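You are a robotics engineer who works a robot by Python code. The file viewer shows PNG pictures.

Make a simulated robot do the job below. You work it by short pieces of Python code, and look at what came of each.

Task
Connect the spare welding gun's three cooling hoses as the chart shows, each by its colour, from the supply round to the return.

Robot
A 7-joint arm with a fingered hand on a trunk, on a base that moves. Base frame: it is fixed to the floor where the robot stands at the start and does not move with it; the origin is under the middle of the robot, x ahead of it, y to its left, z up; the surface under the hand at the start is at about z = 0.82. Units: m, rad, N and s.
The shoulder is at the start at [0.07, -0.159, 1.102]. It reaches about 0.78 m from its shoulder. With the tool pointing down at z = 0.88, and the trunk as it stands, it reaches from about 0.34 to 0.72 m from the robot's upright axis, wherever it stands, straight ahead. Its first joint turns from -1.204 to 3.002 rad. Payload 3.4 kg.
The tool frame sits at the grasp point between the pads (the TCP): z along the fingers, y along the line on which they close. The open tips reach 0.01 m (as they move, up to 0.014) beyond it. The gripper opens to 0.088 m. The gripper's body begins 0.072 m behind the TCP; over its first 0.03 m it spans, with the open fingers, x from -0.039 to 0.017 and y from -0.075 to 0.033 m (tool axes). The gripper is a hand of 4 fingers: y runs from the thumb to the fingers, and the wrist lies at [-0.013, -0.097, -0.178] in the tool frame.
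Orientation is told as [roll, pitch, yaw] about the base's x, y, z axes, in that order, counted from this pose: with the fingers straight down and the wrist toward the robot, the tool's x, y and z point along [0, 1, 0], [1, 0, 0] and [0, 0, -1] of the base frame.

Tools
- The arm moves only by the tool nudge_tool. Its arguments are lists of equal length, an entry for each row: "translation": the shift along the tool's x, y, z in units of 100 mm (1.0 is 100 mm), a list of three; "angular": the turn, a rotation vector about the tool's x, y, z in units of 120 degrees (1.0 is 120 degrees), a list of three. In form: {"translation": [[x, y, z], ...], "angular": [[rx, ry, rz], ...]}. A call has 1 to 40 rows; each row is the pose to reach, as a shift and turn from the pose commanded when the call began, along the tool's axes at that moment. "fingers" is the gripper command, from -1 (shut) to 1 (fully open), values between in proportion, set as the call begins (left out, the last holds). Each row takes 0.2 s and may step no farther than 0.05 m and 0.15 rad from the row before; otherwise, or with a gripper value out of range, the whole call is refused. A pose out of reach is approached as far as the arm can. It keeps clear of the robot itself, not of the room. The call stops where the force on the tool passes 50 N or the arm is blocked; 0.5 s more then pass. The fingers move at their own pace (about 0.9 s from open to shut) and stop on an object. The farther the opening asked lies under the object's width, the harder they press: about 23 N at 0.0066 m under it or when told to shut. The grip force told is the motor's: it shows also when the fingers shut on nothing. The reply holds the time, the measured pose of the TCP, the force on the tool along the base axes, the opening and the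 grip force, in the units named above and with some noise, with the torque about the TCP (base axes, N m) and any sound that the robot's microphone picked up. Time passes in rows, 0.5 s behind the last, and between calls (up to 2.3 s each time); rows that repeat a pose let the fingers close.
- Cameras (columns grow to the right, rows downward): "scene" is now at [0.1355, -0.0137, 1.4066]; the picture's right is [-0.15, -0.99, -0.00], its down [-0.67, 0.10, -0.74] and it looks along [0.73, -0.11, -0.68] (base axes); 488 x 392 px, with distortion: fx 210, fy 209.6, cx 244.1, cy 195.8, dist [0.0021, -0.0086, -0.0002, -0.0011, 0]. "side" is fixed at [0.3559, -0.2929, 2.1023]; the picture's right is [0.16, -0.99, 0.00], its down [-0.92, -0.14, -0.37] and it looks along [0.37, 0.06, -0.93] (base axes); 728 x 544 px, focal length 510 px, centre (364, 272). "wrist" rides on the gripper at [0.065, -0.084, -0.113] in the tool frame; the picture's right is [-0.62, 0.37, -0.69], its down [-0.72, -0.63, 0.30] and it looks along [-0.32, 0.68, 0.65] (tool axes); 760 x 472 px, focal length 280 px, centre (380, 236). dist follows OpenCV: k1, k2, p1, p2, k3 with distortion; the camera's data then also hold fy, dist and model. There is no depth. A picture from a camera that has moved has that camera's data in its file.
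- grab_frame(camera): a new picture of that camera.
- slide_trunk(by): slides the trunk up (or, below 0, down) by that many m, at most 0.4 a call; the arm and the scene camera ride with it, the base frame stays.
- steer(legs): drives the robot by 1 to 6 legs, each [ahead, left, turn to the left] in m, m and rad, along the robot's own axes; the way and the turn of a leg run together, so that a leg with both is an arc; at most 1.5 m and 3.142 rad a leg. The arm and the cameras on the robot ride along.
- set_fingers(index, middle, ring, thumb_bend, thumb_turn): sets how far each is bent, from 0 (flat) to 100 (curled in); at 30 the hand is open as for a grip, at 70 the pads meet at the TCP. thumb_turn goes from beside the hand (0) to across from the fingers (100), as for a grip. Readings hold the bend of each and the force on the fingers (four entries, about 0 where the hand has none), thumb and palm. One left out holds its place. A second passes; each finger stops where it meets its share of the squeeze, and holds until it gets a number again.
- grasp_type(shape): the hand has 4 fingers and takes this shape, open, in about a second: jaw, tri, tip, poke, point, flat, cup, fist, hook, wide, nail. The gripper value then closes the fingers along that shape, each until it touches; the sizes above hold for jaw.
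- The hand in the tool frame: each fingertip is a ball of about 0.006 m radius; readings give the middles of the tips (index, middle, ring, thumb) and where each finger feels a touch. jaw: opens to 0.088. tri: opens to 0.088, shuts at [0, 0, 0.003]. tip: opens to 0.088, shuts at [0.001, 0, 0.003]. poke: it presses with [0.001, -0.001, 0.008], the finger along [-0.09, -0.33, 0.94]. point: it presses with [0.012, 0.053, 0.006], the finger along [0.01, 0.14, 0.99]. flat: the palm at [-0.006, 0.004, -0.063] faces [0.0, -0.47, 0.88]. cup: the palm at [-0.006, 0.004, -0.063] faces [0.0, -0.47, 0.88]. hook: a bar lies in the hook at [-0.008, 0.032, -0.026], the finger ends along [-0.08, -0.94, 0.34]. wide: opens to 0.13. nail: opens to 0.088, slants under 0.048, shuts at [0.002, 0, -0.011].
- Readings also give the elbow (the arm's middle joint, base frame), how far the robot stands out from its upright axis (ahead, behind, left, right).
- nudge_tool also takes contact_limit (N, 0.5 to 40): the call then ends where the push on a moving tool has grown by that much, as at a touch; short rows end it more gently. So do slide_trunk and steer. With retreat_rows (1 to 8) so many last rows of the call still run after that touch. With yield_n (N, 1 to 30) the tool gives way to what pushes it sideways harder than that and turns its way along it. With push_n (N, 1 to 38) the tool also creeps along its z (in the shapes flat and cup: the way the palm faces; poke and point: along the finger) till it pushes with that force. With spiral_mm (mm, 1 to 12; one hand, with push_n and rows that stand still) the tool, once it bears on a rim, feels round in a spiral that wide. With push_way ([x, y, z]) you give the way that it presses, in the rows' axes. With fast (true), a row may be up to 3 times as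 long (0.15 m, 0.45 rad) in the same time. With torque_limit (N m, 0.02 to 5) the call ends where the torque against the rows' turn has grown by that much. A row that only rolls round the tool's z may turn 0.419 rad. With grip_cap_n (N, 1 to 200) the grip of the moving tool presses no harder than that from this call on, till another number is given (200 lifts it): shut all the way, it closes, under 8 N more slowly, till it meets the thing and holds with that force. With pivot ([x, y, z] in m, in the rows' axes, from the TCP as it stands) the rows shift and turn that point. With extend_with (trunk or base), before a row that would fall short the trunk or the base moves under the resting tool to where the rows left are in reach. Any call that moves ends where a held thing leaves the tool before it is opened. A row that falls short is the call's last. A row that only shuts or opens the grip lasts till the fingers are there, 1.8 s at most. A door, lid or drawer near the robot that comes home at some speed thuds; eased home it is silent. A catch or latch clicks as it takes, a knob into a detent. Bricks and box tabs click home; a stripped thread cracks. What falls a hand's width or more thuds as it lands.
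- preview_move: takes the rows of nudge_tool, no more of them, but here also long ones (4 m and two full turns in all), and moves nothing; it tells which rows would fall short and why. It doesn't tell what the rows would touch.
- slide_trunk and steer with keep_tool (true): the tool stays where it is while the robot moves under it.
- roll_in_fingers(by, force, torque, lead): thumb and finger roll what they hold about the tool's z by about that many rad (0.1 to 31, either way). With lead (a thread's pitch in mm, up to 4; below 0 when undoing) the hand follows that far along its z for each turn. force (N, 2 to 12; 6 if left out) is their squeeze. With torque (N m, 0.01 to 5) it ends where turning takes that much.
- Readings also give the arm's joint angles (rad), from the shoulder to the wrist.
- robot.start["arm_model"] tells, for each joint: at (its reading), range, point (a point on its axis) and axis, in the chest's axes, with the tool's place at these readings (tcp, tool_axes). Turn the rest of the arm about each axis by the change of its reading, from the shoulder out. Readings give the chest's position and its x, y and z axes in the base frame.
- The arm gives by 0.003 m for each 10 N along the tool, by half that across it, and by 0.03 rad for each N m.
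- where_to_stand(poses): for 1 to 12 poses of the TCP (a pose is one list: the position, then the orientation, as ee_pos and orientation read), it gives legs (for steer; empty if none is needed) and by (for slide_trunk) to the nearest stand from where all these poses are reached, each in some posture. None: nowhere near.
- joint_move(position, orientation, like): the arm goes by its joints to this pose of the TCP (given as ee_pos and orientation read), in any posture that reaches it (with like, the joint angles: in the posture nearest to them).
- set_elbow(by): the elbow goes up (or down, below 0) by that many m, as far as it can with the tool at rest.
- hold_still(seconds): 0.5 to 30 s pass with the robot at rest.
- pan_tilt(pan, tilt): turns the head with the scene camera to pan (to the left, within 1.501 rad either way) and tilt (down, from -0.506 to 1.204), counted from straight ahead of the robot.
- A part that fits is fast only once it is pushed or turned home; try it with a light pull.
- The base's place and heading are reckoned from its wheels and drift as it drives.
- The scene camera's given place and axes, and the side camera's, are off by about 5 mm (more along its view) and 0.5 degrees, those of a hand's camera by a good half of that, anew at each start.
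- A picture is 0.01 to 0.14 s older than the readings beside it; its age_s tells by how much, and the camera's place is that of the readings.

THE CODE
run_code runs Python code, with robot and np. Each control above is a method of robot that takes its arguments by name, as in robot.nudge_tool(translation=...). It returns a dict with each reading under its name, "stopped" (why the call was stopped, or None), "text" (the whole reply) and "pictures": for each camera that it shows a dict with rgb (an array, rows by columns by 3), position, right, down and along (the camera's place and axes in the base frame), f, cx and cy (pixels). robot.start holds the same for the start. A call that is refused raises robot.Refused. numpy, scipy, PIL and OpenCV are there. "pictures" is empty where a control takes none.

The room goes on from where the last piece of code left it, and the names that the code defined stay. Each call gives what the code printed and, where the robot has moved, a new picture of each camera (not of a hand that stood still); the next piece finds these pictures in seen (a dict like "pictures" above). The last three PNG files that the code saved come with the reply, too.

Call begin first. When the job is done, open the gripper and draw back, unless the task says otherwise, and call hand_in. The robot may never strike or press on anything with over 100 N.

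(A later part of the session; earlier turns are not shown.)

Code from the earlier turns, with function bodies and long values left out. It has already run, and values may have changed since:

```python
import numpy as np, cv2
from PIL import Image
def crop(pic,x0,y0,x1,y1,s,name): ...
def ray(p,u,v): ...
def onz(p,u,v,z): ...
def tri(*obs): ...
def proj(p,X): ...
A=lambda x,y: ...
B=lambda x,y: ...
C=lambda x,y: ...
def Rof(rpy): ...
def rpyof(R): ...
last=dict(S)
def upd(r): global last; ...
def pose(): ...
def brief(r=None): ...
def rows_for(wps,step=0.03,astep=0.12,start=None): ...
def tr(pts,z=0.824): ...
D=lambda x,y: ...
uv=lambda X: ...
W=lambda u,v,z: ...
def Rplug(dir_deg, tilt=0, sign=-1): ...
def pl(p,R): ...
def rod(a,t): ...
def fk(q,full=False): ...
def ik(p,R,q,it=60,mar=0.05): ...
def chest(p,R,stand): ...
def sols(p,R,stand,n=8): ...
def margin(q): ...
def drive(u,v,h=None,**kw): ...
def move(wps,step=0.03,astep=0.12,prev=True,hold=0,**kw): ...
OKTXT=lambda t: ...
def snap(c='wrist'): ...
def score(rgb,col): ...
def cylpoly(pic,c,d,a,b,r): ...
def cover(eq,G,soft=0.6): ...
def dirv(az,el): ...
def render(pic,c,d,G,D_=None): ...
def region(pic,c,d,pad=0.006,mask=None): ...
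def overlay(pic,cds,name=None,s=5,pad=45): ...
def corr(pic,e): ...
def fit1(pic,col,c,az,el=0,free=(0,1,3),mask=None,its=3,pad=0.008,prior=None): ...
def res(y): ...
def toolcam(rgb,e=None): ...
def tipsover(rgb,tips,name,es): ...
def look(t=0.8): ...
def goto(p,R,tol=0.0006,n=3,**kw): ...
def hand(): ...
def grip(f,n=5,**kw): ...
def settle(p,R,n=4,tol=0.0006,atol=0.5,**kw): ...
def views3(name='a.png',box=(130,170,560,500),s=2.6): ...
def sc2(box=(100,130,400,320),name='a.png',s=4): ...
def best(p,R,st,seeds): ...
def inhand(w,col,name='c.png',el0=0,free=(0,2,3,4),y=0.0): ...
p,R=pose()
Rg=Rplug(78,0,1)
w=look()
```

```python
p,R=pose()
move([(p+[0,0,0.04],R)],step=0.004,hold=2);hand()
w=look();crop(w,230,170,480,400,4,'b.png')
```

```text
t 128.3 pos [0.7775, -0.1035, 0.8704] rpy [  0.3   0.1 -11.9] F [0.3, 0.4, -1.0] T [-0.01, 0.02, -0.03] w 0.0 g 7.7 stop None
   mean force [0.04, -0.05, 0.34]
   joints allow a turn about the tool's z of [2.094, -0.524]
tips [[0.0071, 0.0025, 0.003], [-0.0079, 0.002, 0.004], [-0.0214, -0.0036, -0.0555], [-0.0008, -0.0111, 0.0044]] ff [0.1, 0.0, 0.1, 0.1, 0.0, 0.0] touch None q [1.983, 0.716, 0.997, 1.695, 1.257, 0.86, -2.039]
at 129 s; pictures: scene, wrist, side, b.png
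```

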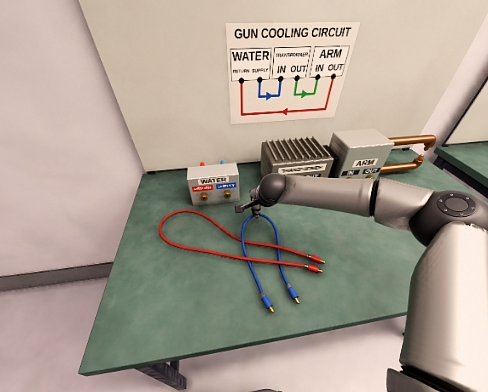

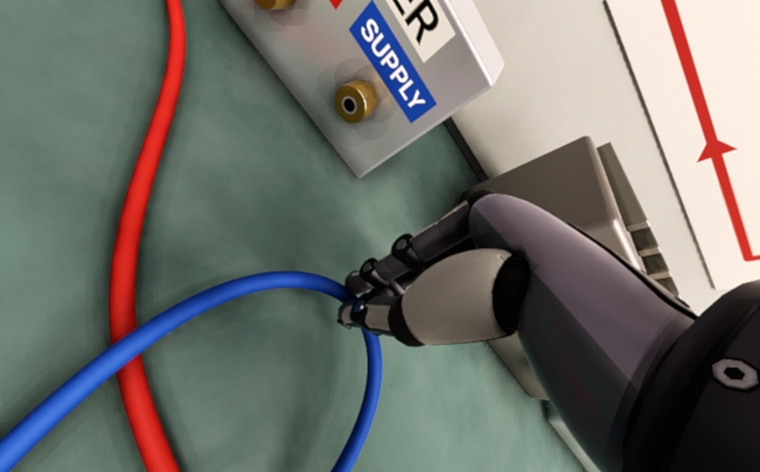

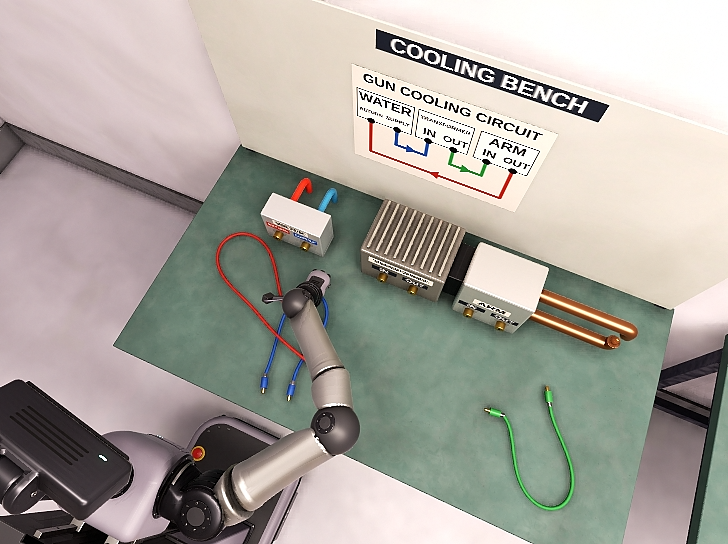

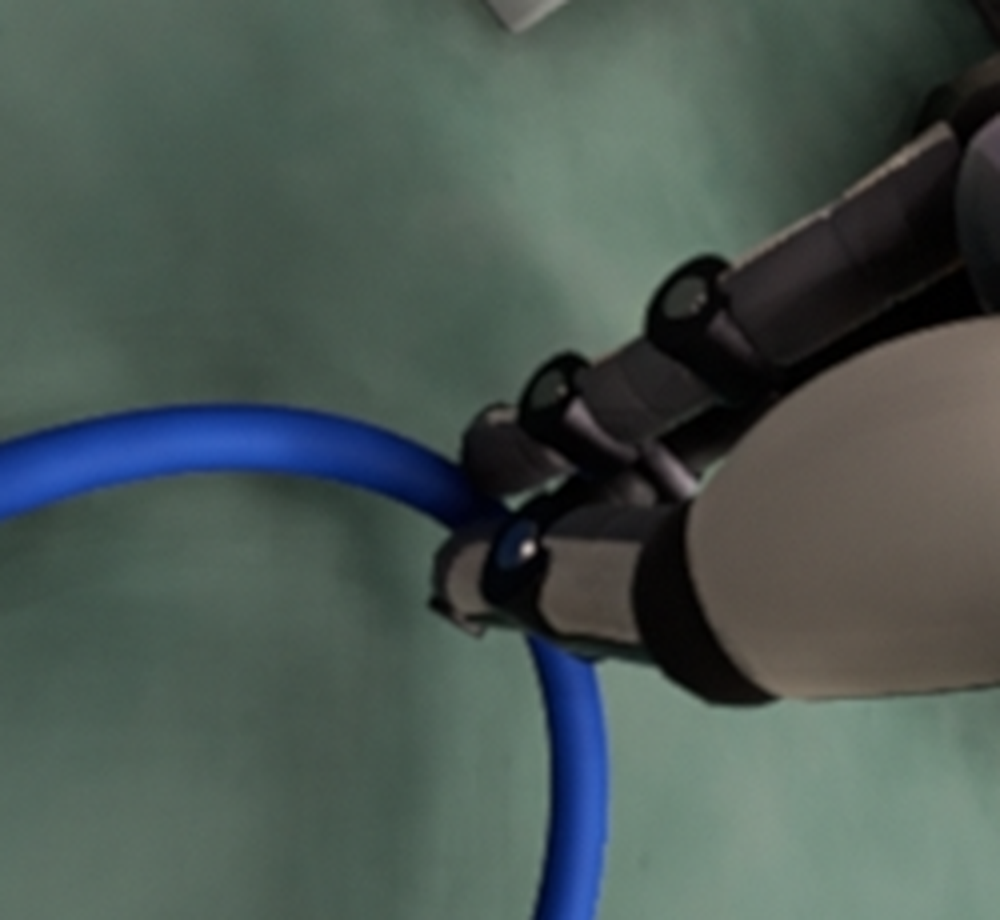

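```python
def rotx(R,deg): return R@rod(np.array([1.,0,0]),np.radians(deg))
Rb=Rplug(78,0,1);print(rotx(Rb,-30)[:,2])
move([(W(0.82,0.09,0.95),rotx(Rb,-20)),(W(0.85,0.09,1.03),rotx(Rb,-35))],step=0.006,hold=2);hand()
views3()
```

```text
[ 0.4891 -0.104  -0.866 ]
t 135.8 pos [0.8437, -0.1312, 1.0303] rpy [ -0.2 -35.4 -12.1] F [-1.0, -0.6, -0.3] T [-0.04, 0.0, 0.02] w 0.0 g 7.9 stop None
   mean force [-0.23, 0.27, -0.41]
   joints allow a turn about the tool's z of [2.443, -0.524]
tips [[0.0071, 0.0025, 0.003], [-0.0079, 0.002, 0.004], [-0.0214, -0.0036, -0.0555], [-0.0008, -0.0111, 0.0044]] ff [0.1, 0.0, 0.0, 0.0, 0.1, 0.0] touch None q [2.094, 0.799, 1.093, 1.745, 0.635, 0.787, -1.686]
at 136 s; pictures: scene, wrist, side, a.png
```

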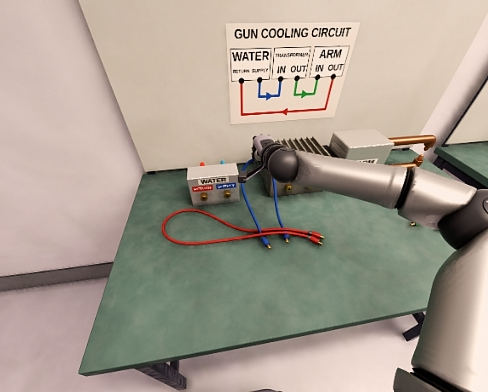

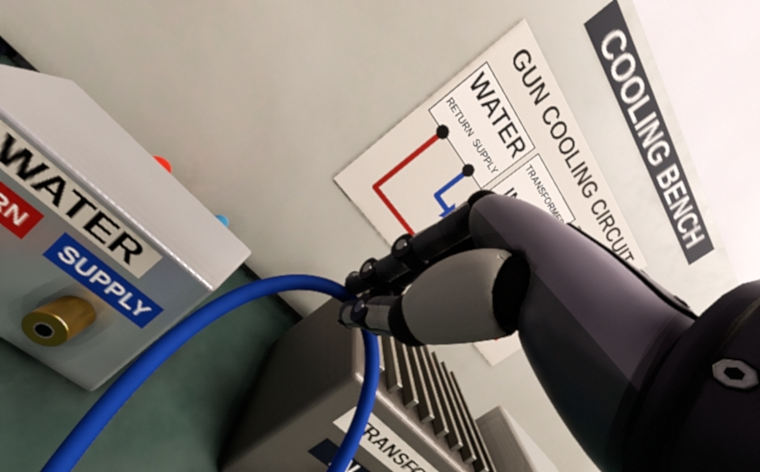

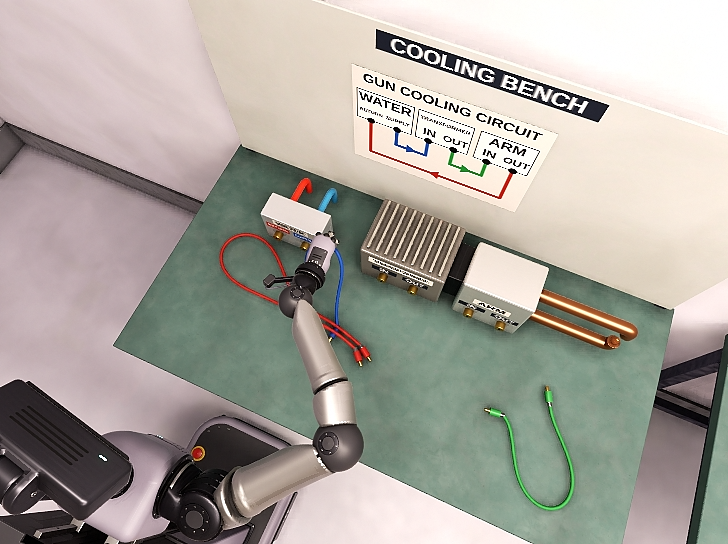

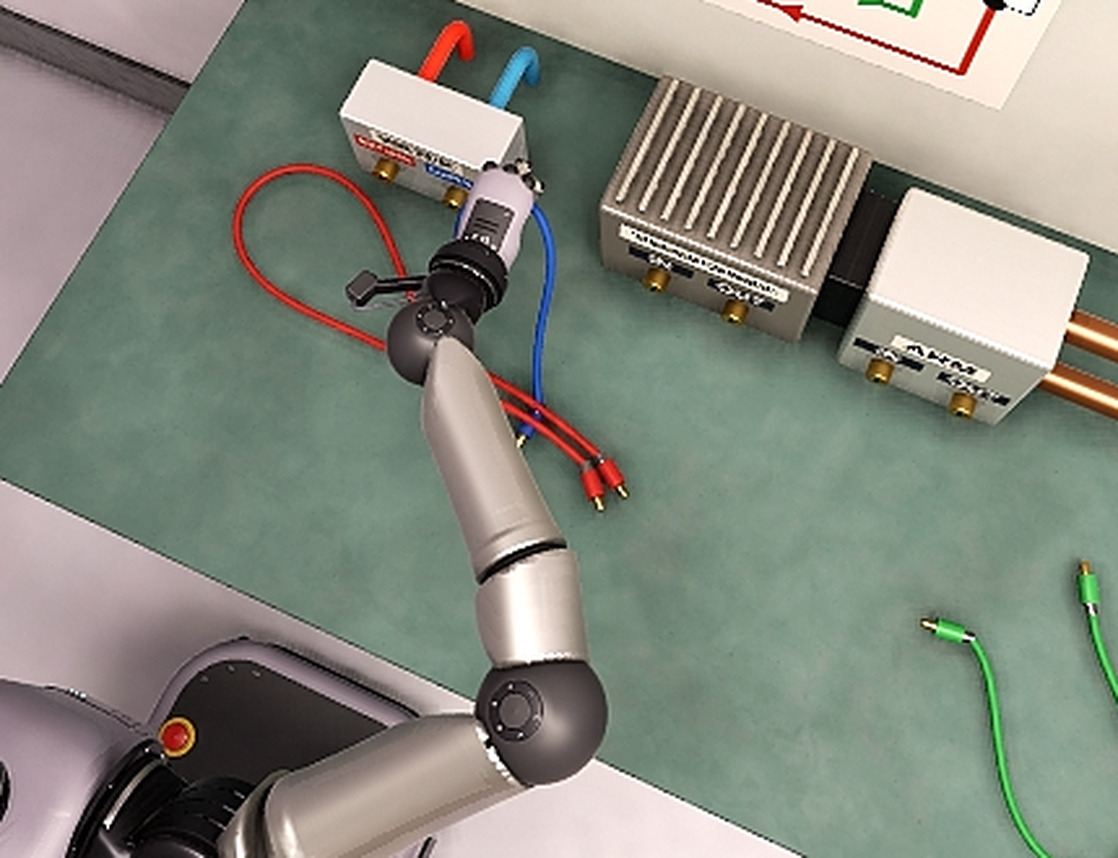

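```python
move([(W(0.85,0.09,1.10),rotx(Rb,-45))],step=0.005,hold=2)
s1=snap('scene')
move([(W(0.84,0.09,1.16),rotx(Rb,-55))],step=0.005,hold=2)
s2=snap('scene')
Image.fromarray(np.vstack([np.array(Image.fromarray(s['rgb']).crop((130,130,380,280)).resize((1000,600),Image.BICUBIC)) for s in (s1,s2)])).save('a.png')
```

```text
t 139.3 pos [0.8436, -0.1319, 1.0989] rpy [ -0.2 -44.7 -12.1] F [0.0, 0.5, 0.2] T [-0.01, -0.02, 0.02] w 0.0 g 8.1 stop None
   mean force [-0.38, -0.14, -0.61]
   joints allow a turn about the tool's z of [2.618, -2.443]
t 142.8 pos [0.8365, -0.1297, 1.16] rpy [  0.3 -55.2 -12.1] F [-0.9, 0.4, 0.1] T [0.02, 0.0, -0.01] w 0.0 g 7.1 stop None
   mean force [-0.18, -0.03, -0.25]
   joints allow a turn about the tool's z of [5.585, -2.967]
at 143 s; pictures: scene, wrist, side, a.png
```

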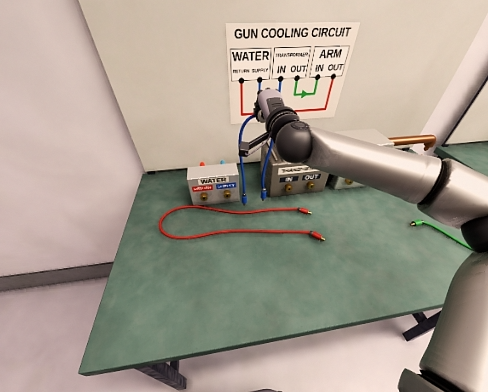

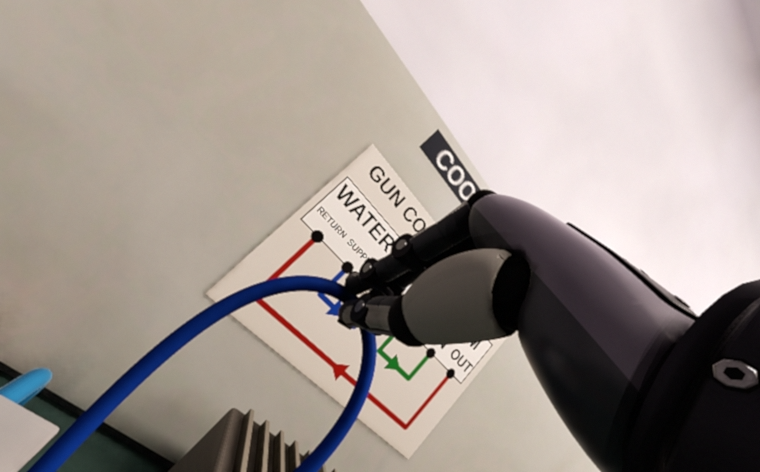

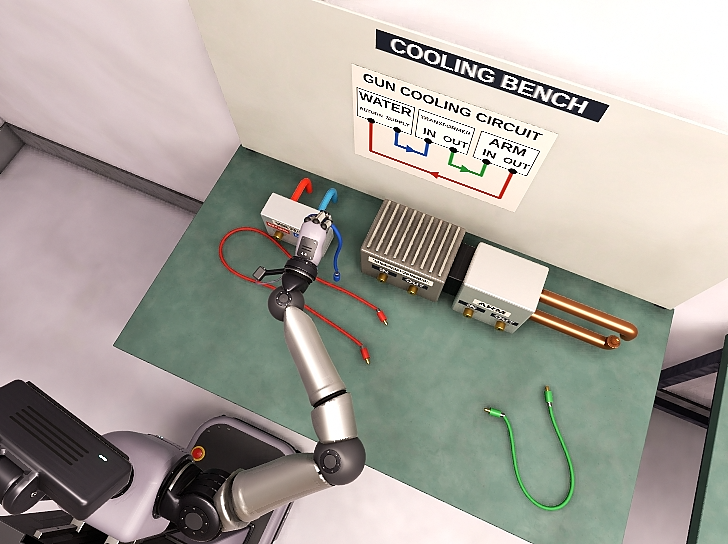

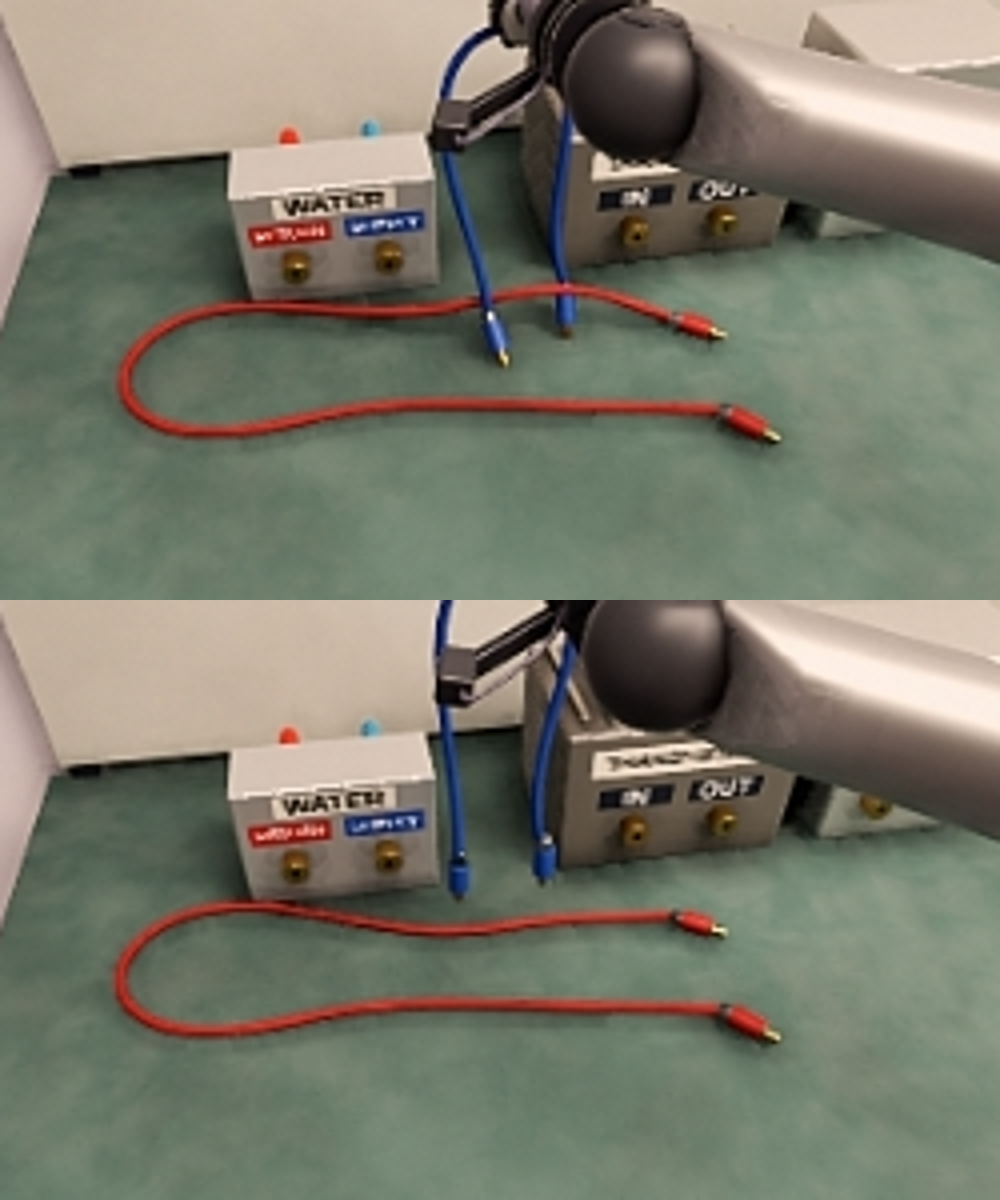

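```python
sd=snap('side')
for q in [(383,316),(365,355),(221,252),(493,412),(548,393),(548,508)]: print(q,uv(onz(sd,*q,0.829)))
def pv(wps,step=0.05,astep=0.15,start=None):
    T,Aa=rows_for(wps,step,astep,start)
    if len(T)>40:
        T,Aa=rows_for(wps,1,0.6,start)
    t=robot.preview_move(translation=T,angular=Aa)['text'].split('\n')[0];print(len(T),t[:330]);return OKTXT(t)
for de in [-30,-45,-60,-75]:
    print(de,end=' ');pv([(W(0.74,-0.05,1.17),rotx(Rplug(30,0,1),-30)),(W(0.72,-0.22,1.15),rotx(Rplug(de,0,1),-20)),(W(0.57,-0.28,0.95),rotx(Rplug(de,0,1),-10)),(W(0.55,-0.29,0.84),rotx(Rplug(de,0,1),0))])
```

```text
(383, 316) [ 0.7926 -0.0803  0.829 ]
(365, 355) [ 0.6798 -0.079   0.829 ]
(221, 252) [0.7809 0.3962 0.829 ]
(493, 412) [ 0.6777 -0.4192  0.829 ]
(548, 393) [ 0.7755 -0.5284  0.829 ]
(548, 508) [ 0.5268 -0.6009  0.829 ]
-30 24 every row is in reach
-45 25 would fall short: row 16 (row 16: the arm is stretched; short by 0.01 m and 0.07 rad; another posture of the arm reaches the last pose; with extend_with the robot looks for a place from which the rows are in reach)
-60 27 would fall short: row 16, 17, 18, 19 (row 16: joint 6 at its end (1 is at the shoulder); short by 0.003 m and 0.035 rad; another posture of the arm reaches the last pose; with extend_with the robot looks for a place from which the rows are in reach)
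-75 29 would fall short: row 17, 18, 19, 20, 21, 22 (row 17: joint 6 at its end (1 is at the shoulder); short by 0.013 m and 0.14 rad; another posture of the arm reaches the last pose; with extend_with the robot looks for a place from which the rows are in reach)
at 146 s; pictures: scene, wrist, side
```

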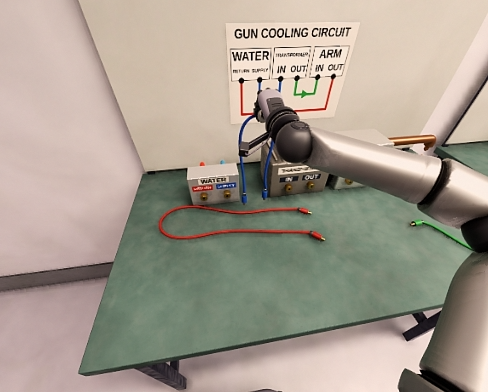

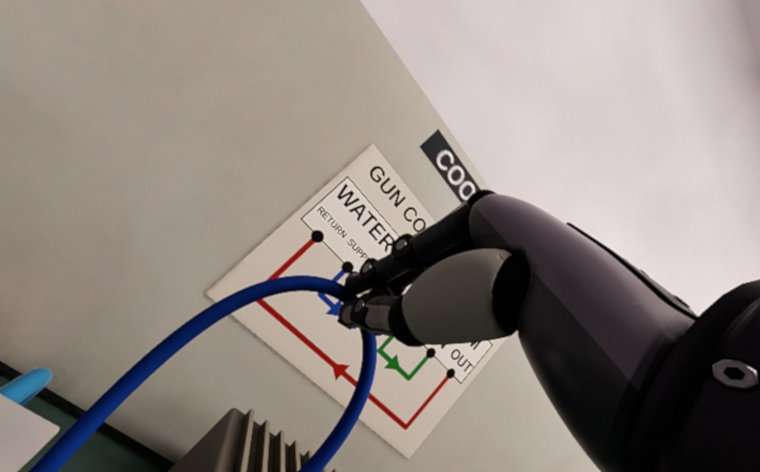

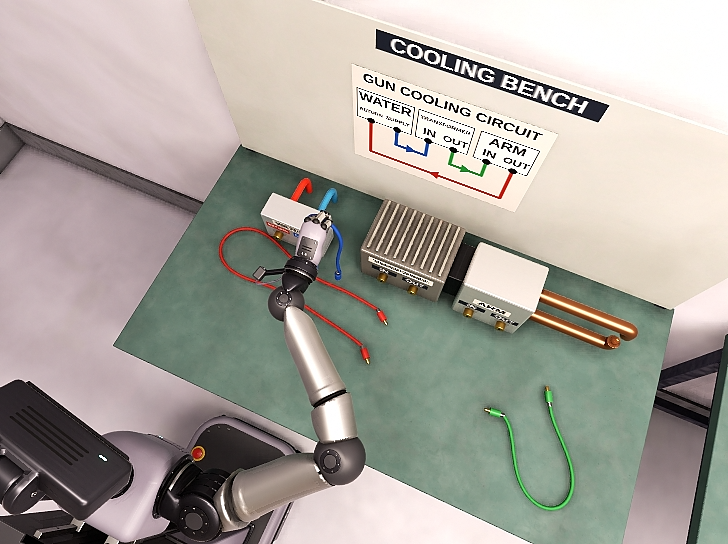

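```python
w1_=[(W(0.74,0.0,1.17),rotx(Rplug(40,0,1),-40)),(W(0.73,-0.27,1.16),rotx(Rplug(-22,0,1),-25))]
w2_=[(W(0.68,-0.29,1.07),rotx(Rplug(-35,0,1),-20)),(W(0.58,-0.33,0.96),rotx(Rplug(-55,0,1),-10)),(W(0.545,-0.35,0.84),Rplug(-62,0,1))]
pv(w1_+w2_)
move(w1_,step=0.012,astep=0.06,hold=2)
upd(robot.hold_still(seconds=1.5));views3(box=(250,200,660,544))
```

```text
23 every row is in reach
t 156.4 pos [0.6356, -0.4486, 1.1618] rpy [  -0.3  -25.4 -111.8] F [0.8, -0.3, -0.6] T [0.01, -0.02, 0.03] w 0.0 g 7.9 stop None
   mean force [-0.09, -0.3, -0.98]
   joints allow a turn about the tool's z of [0.175, -1.222]
at 158 s; pictures: scene, wrist, side, a.png
```

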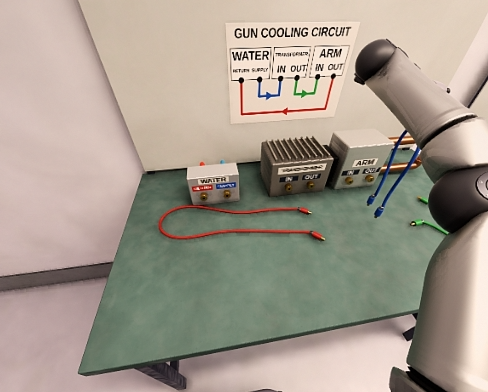

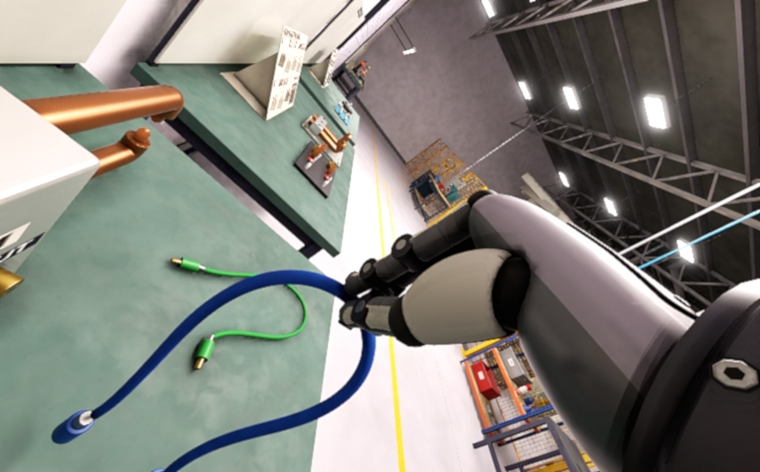

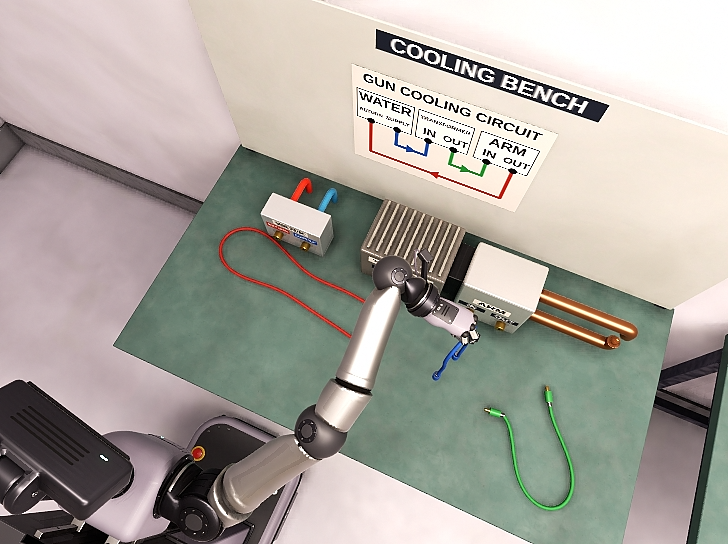

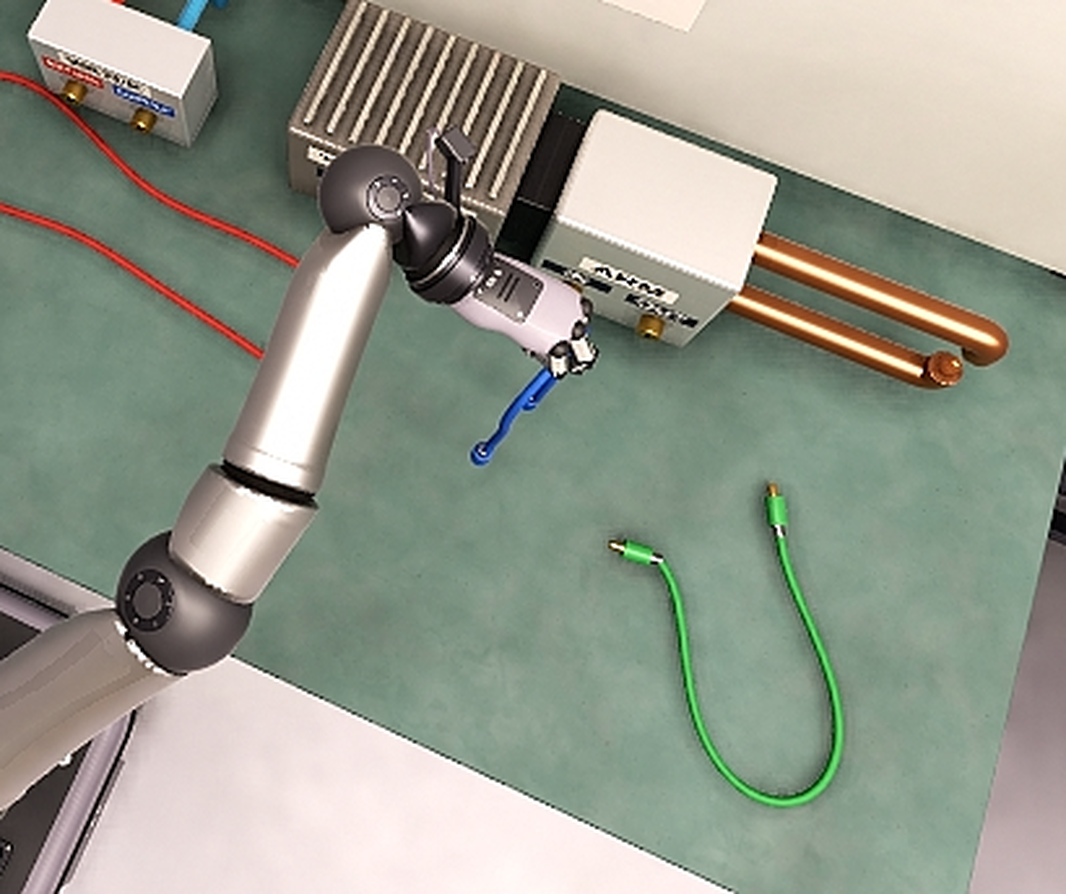

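```python
w2_=[(W(0.72,-0.25,1.10),rotx(Rplug(-30,0,1),-20)),(W(0.66,-0.29,1.05),rotx(Rplug(-40,0,1),-15)),(W(0.58,-0.33,0.96),rotx(Rplug(-55,0,1),-8))]
move(w2_,step=0.01,astep=0.05,hold=2)
views3(box=(250,200,660,544))
```

```text
t 166.6 pos [0.4755, -0.4671, 0.9588] rpy [  -0.2   -7.6 -144.9] F [-0.6, -0.7, 0.4] T [0.01, 0.03, -0.01] w 0.0 g 8.1 stop None
   mean force [-0.2, 0.15, -0.25]
   joints allow a turn about the tool's z of [0.873, -1.745]
at 167 s; pictures: scene, wrist, side, a.png
```

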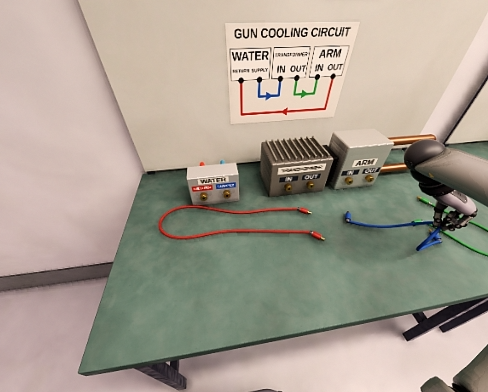

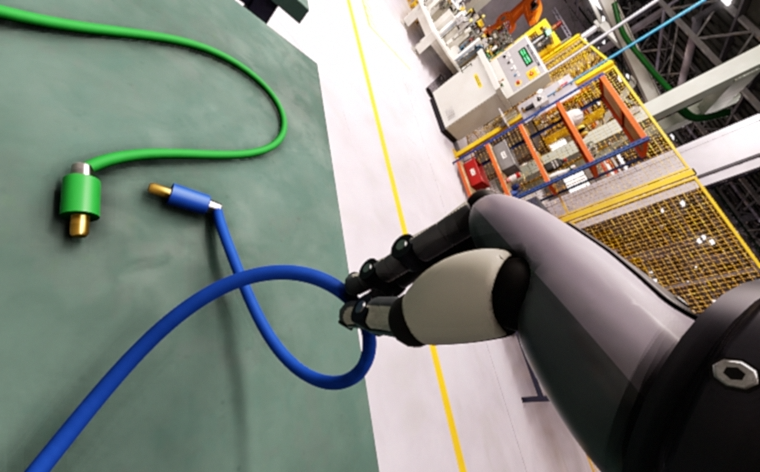

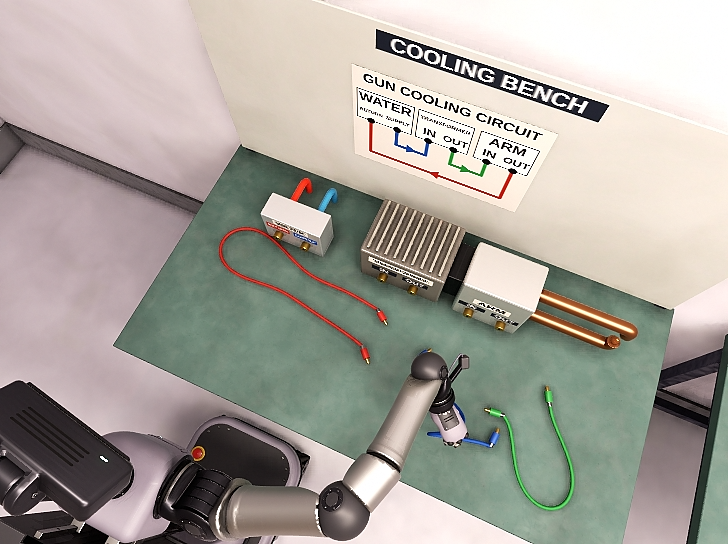

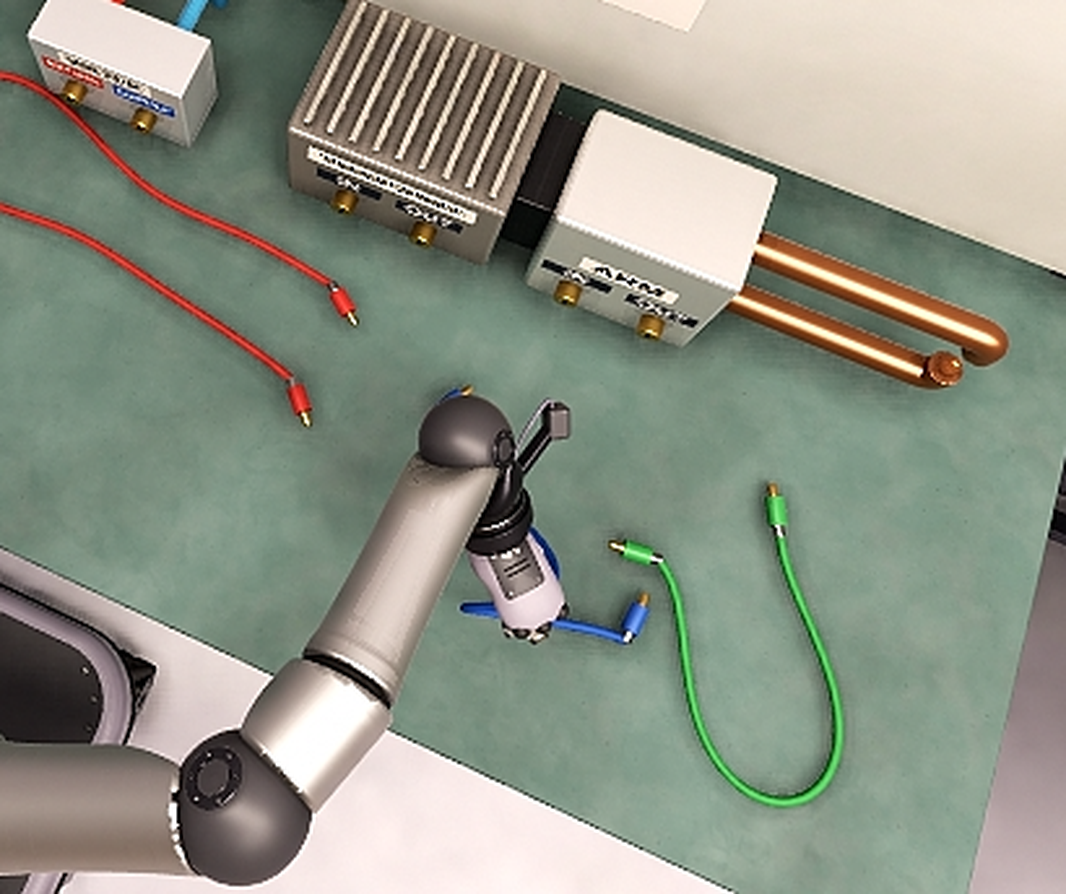

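```python
w2_=[(W(0.60,-0.31,1.0),rotx(Rplug(-20,0,1),-15)),(W(0.59,-0.29,1.0),rotx(Rplug(60,0,1),-25))]
move(w2_,step=0.01,astep=0.07,hold=2)
views3(box=(250,200,660,544))
```

```text
t 173.2 pos [0.4951, -0.4311, 1.0002] rpy [  0.  -25.  -30.4] F [0.4, -0.2, -0.1] T [0.03, -0.01, 0.04] w 0.0 g 7.6 stop None
   mean force [0.12, 0.48, 0.1]
   joints allow a turn about the tool's z of [1.92, 0.0]
at 173 s; pictures: scene, wrist, side, a.png
```

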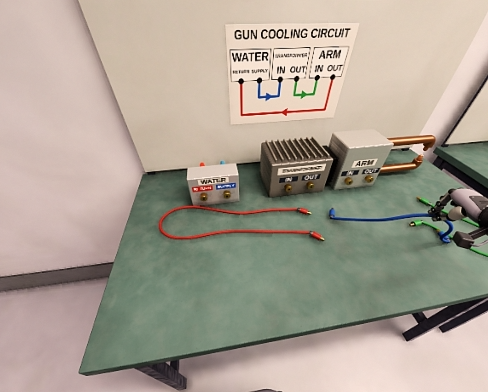

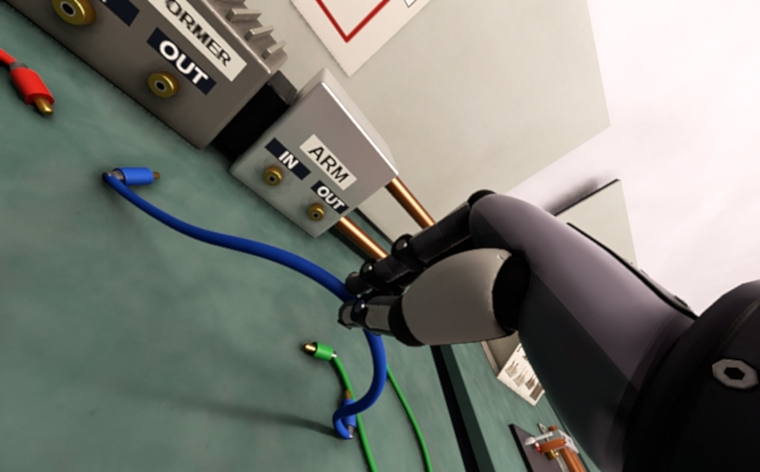

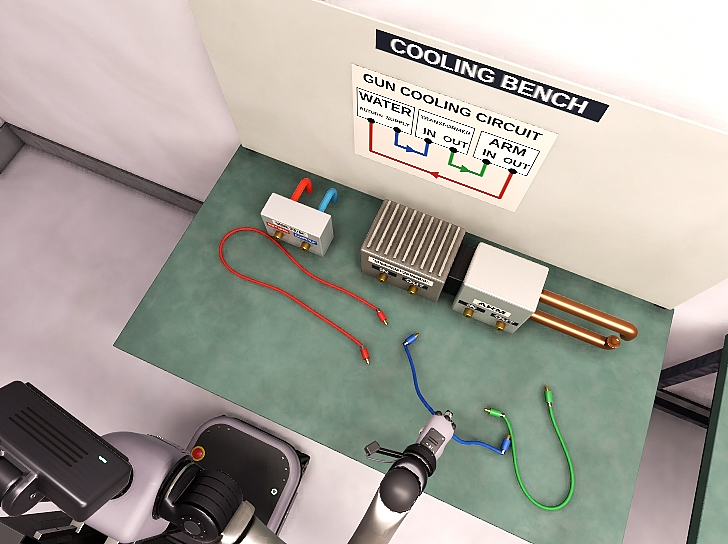

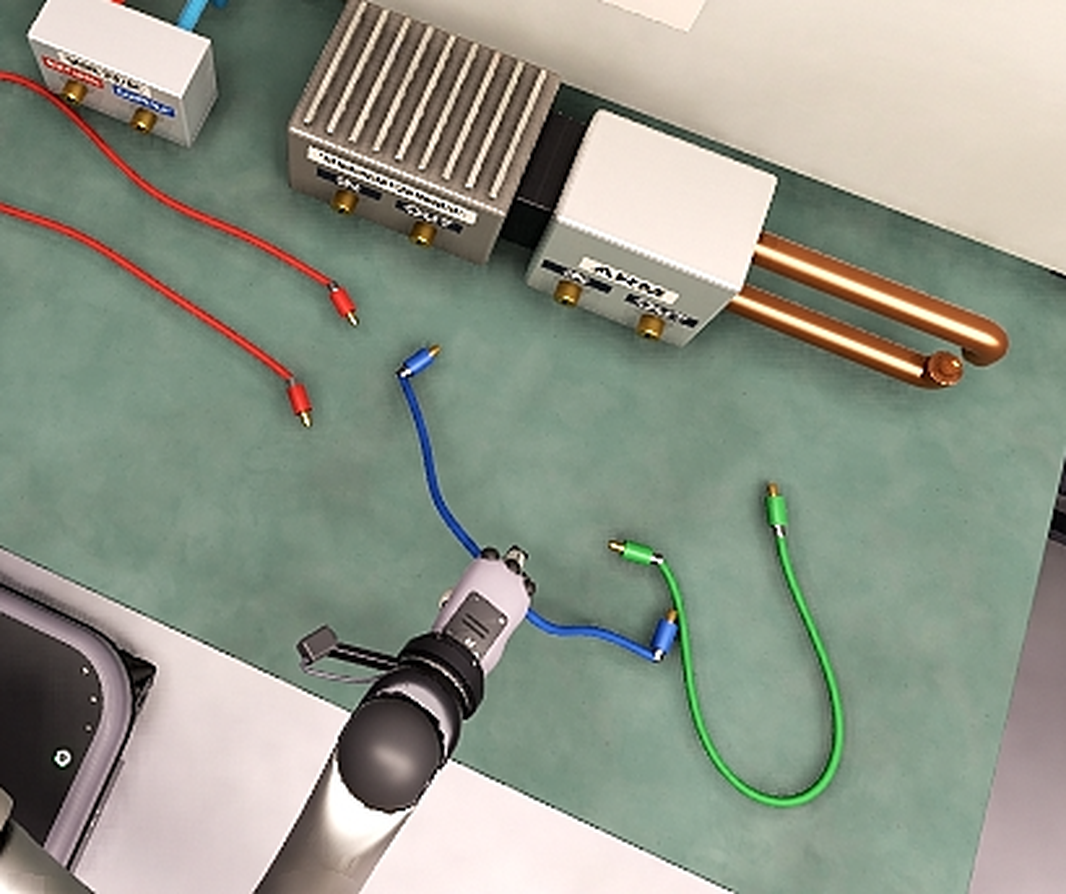

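```python
w2_=[(W(0.575,-0.21,0.92),rotx(Rplug(55,0,1),-15)),(W(0.57,-0.17,0.838),rotx(Rplug(55,0,1),-5))]
move(w2_,step=0.008,astep=0.07,hold=2)
grip(-0.2,4)
p,R=pose();move([(p+[0,0,0.06],R),(W(0.60,-0.12,1.0),Rplug(60,0,1))],step=0.015)
views3(box=(190,190,600,544))
```

```text
t 180.2 pos [0.5071, -0.3124, 0.838] rpy [  0.1  -5.1 -34.7] F [-0.6, -0.1, -0.3] T [-0.01, -0.01, 0.02] w 0.0 g 7.9 stop None
   mean force [-0.07, 0.22, 0.14]
   joints allow a turn about the tool's z of [5.76, -0.349]
t 182.1 pos [0.5076, -0.3126, 0.8384] rpy [  0.1  -5.1 -34.7] F [0.8, -0.4, 0.4] T [-0.03, 0.0, 0.0] w 0.0345 g 0.1 stop None
   mean force [-0.13, 0.11, -0.05]
   joints allow a turn about the tool's z of [5.76, -0.349]
t 185.2 pos [0.5497, -0.269, 1.0003] rpy [ -0.2   0.1 -30.2] F [-0.4, 0.2, -1.0] T [0.0, 0.03, -0.02] w 0.0345 g 0.0 stop None
   joints allow a turn about the tool's z of [4.363, -0.349]
at 185 s; pictures: scene, wrist, side, a.png
```

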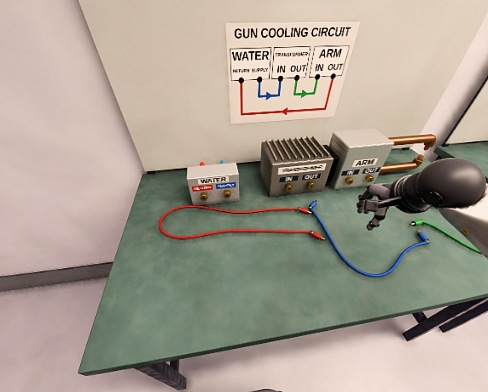

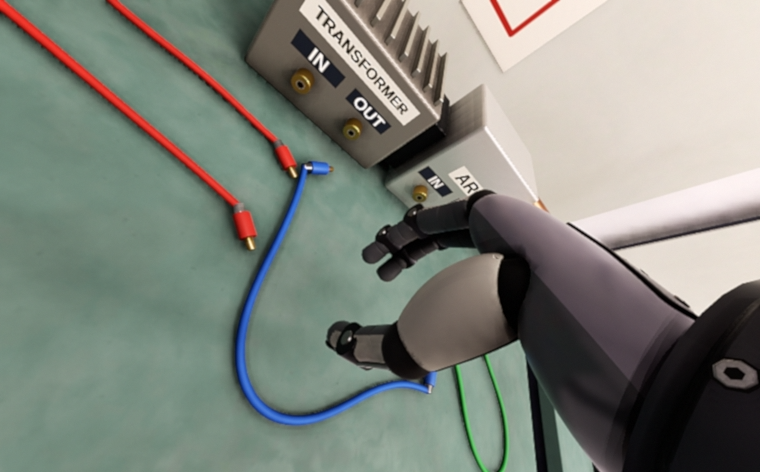

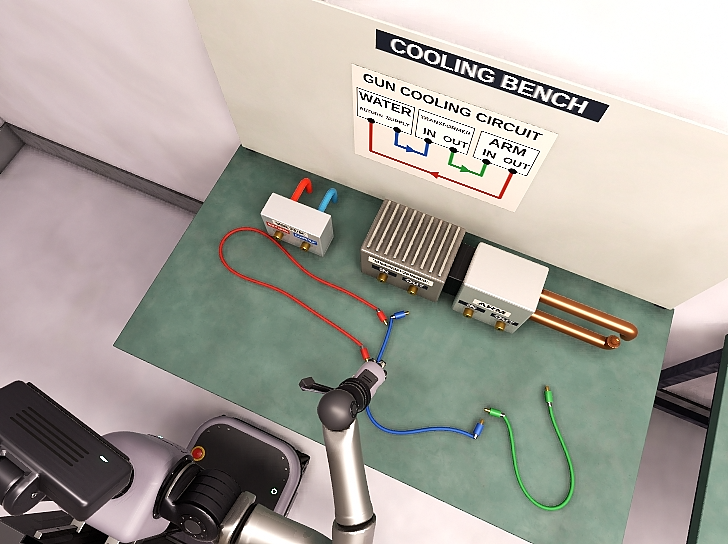

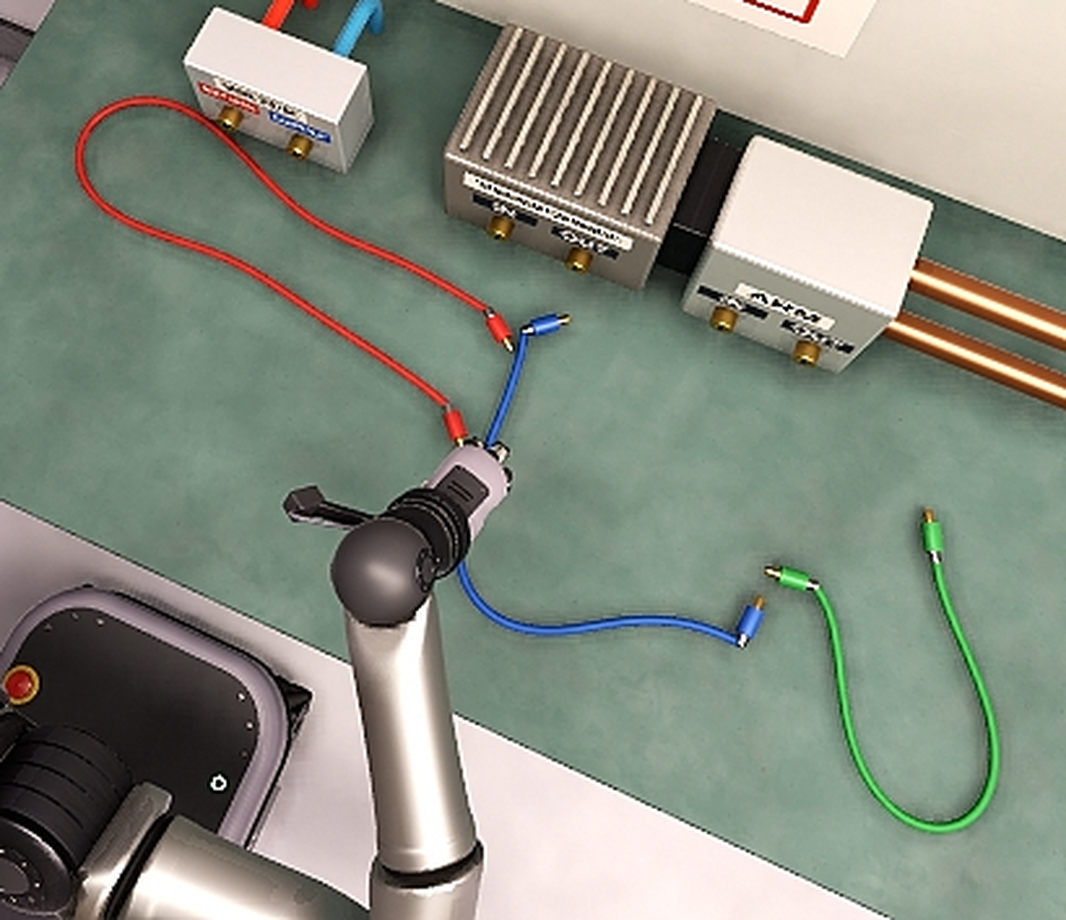

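```python
move([(W(0.74,-0.10,0.96),Rplug(-15,25,1))],hold=2)
upd(robot.hold_still(seconds=1));p0,Rr=pose();cum=np.zeros(3)
def stepb(d,n=1,**kw):
    p,R=pose();t=(R.T@np.array(d)/0.1).tolist()
    return upd(robot.nudge_tool(translation=[t]*n,angular=[[0,0,0]]*n,**kw))
for d in [[0,0,0],[0,1,0],[0,1,0],[0,1,0],[0,1,0],[0,-1,0],[0,-1,0],[0,-1,0],[0,-1,0],[0,0,1],[0,0,1],[0,0,1],[0,0,-1],[0,0,-1],[0,0,-1],[5,0,0],[5,0,0],[-10,0,0]]:
    cum+=d;stepb(W(*d)/1000,2);a=uv(pose()[0]-p0)*1000;upd(robot.hold_still(seconds=0.7));print(cum,np.round(a,1),np.round(uv(pose()[0]-p0)*1000,1),np.round(np.degrees(last['orientation']),1))
```

```text
t 188.9 pos [0.6893, -0.2871, 0.9595] rpy [  25.3   -0.1 -105. ] F [0.3, -0.2, 0.4] T [0.0, -0.01, -0.01] w 0.0345 g 0.0 stop None
   mean force [0.27, 0.27, -0.25]
   joints allow a turn about the tool's z of [4.189, -1.745]
[0. 0. 0.] [0.1 0.  0. ] [0.1 0.  0. ] [  25.3   -0.1 -105. ]
[0. 1. 0.] [ 0.1  1.1 -0.6] [ 0.1  1.2 -0.7] [  25.2   -0.1 -105. ]
[0. 2. 0.] [ 0.1  1.2 -0.7] [ 0.1  1.2 -0.7] [  25.3   -0.1 -105. ]
[0. 3. 0.] [-0.2  2.6 -0.7] [-0.2  2.6 -0.7] [  25.2   -0.1 -105. ]
[0. 4. 0.] [ 0.7  4.3 -0.7] [ 0.7  4.3 -0.8] [  25.2   -0.1 -105. ]
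[0. 3. 0.] [ 0.6  3.4 -0.3] [ 0.6  3.4 -0.3] [  25.3   -0.1 -105. ]
[0. 2. 0.] [ 0.3  1.8 -0.2] [ 0.2  1.8 -0.2] [  25.2   -0.1 -105. ]
[0. 1. 0.] [-0.7  1.7  0.7] [-0.7  1.7  0.7] [  25.3   -0.1 -105. ]
[0. 0. 0.] [-1.6  1.1 -0.6] [-1.6  1.2 -0.7] [  25.2   -0.1 -105. ]
[0. 0. 1.] [-0.4  1.4  0.4] [-0.3  1.4  0.4] [  25.3   -0.1 -105. ]
[0. 0. 2.] [-0.2  0.7  1.2] [-0.2  0.8  1.3] [  25.3   -0.1 -105. ]
[0. 0. 3.] [-0.1  1.3  2.6] [-0.1  1.3  2.8] [  25.3   -0.1 -105. ]
[0. 0. 2.] [-2.6  1.7  1.8] [-2.7  1.7  1.7] [  25.2   -0.1 -105. ]
[0. 0. 1.] [-1.4  2.3  1.5] [-1.5  2.2  1.4] [  25.2   -0.1 -105. ]
[0. 0. 0.] [-1.2  1.8 -0.4] [-1.3  1.6 -0.6] [  25.2   -0.1 -105. ]
[5. 0. 0.] [4.9 1.6 0.1] [4.9 1.7 0.1] [  25.2   -0.1 -105. ]
[10.  0.  0.] [8.7 0.1 0.4] [9.1 0.1 0.3] [  25.2   -0.1 -105. ]
[0. 0. 0.] [-0.5  0.9 -0.5] [-0.3  1.1 -0.7] [  25.2   -0.1 -105. ]
at 212 s; pictures: scene, wrist, side
```

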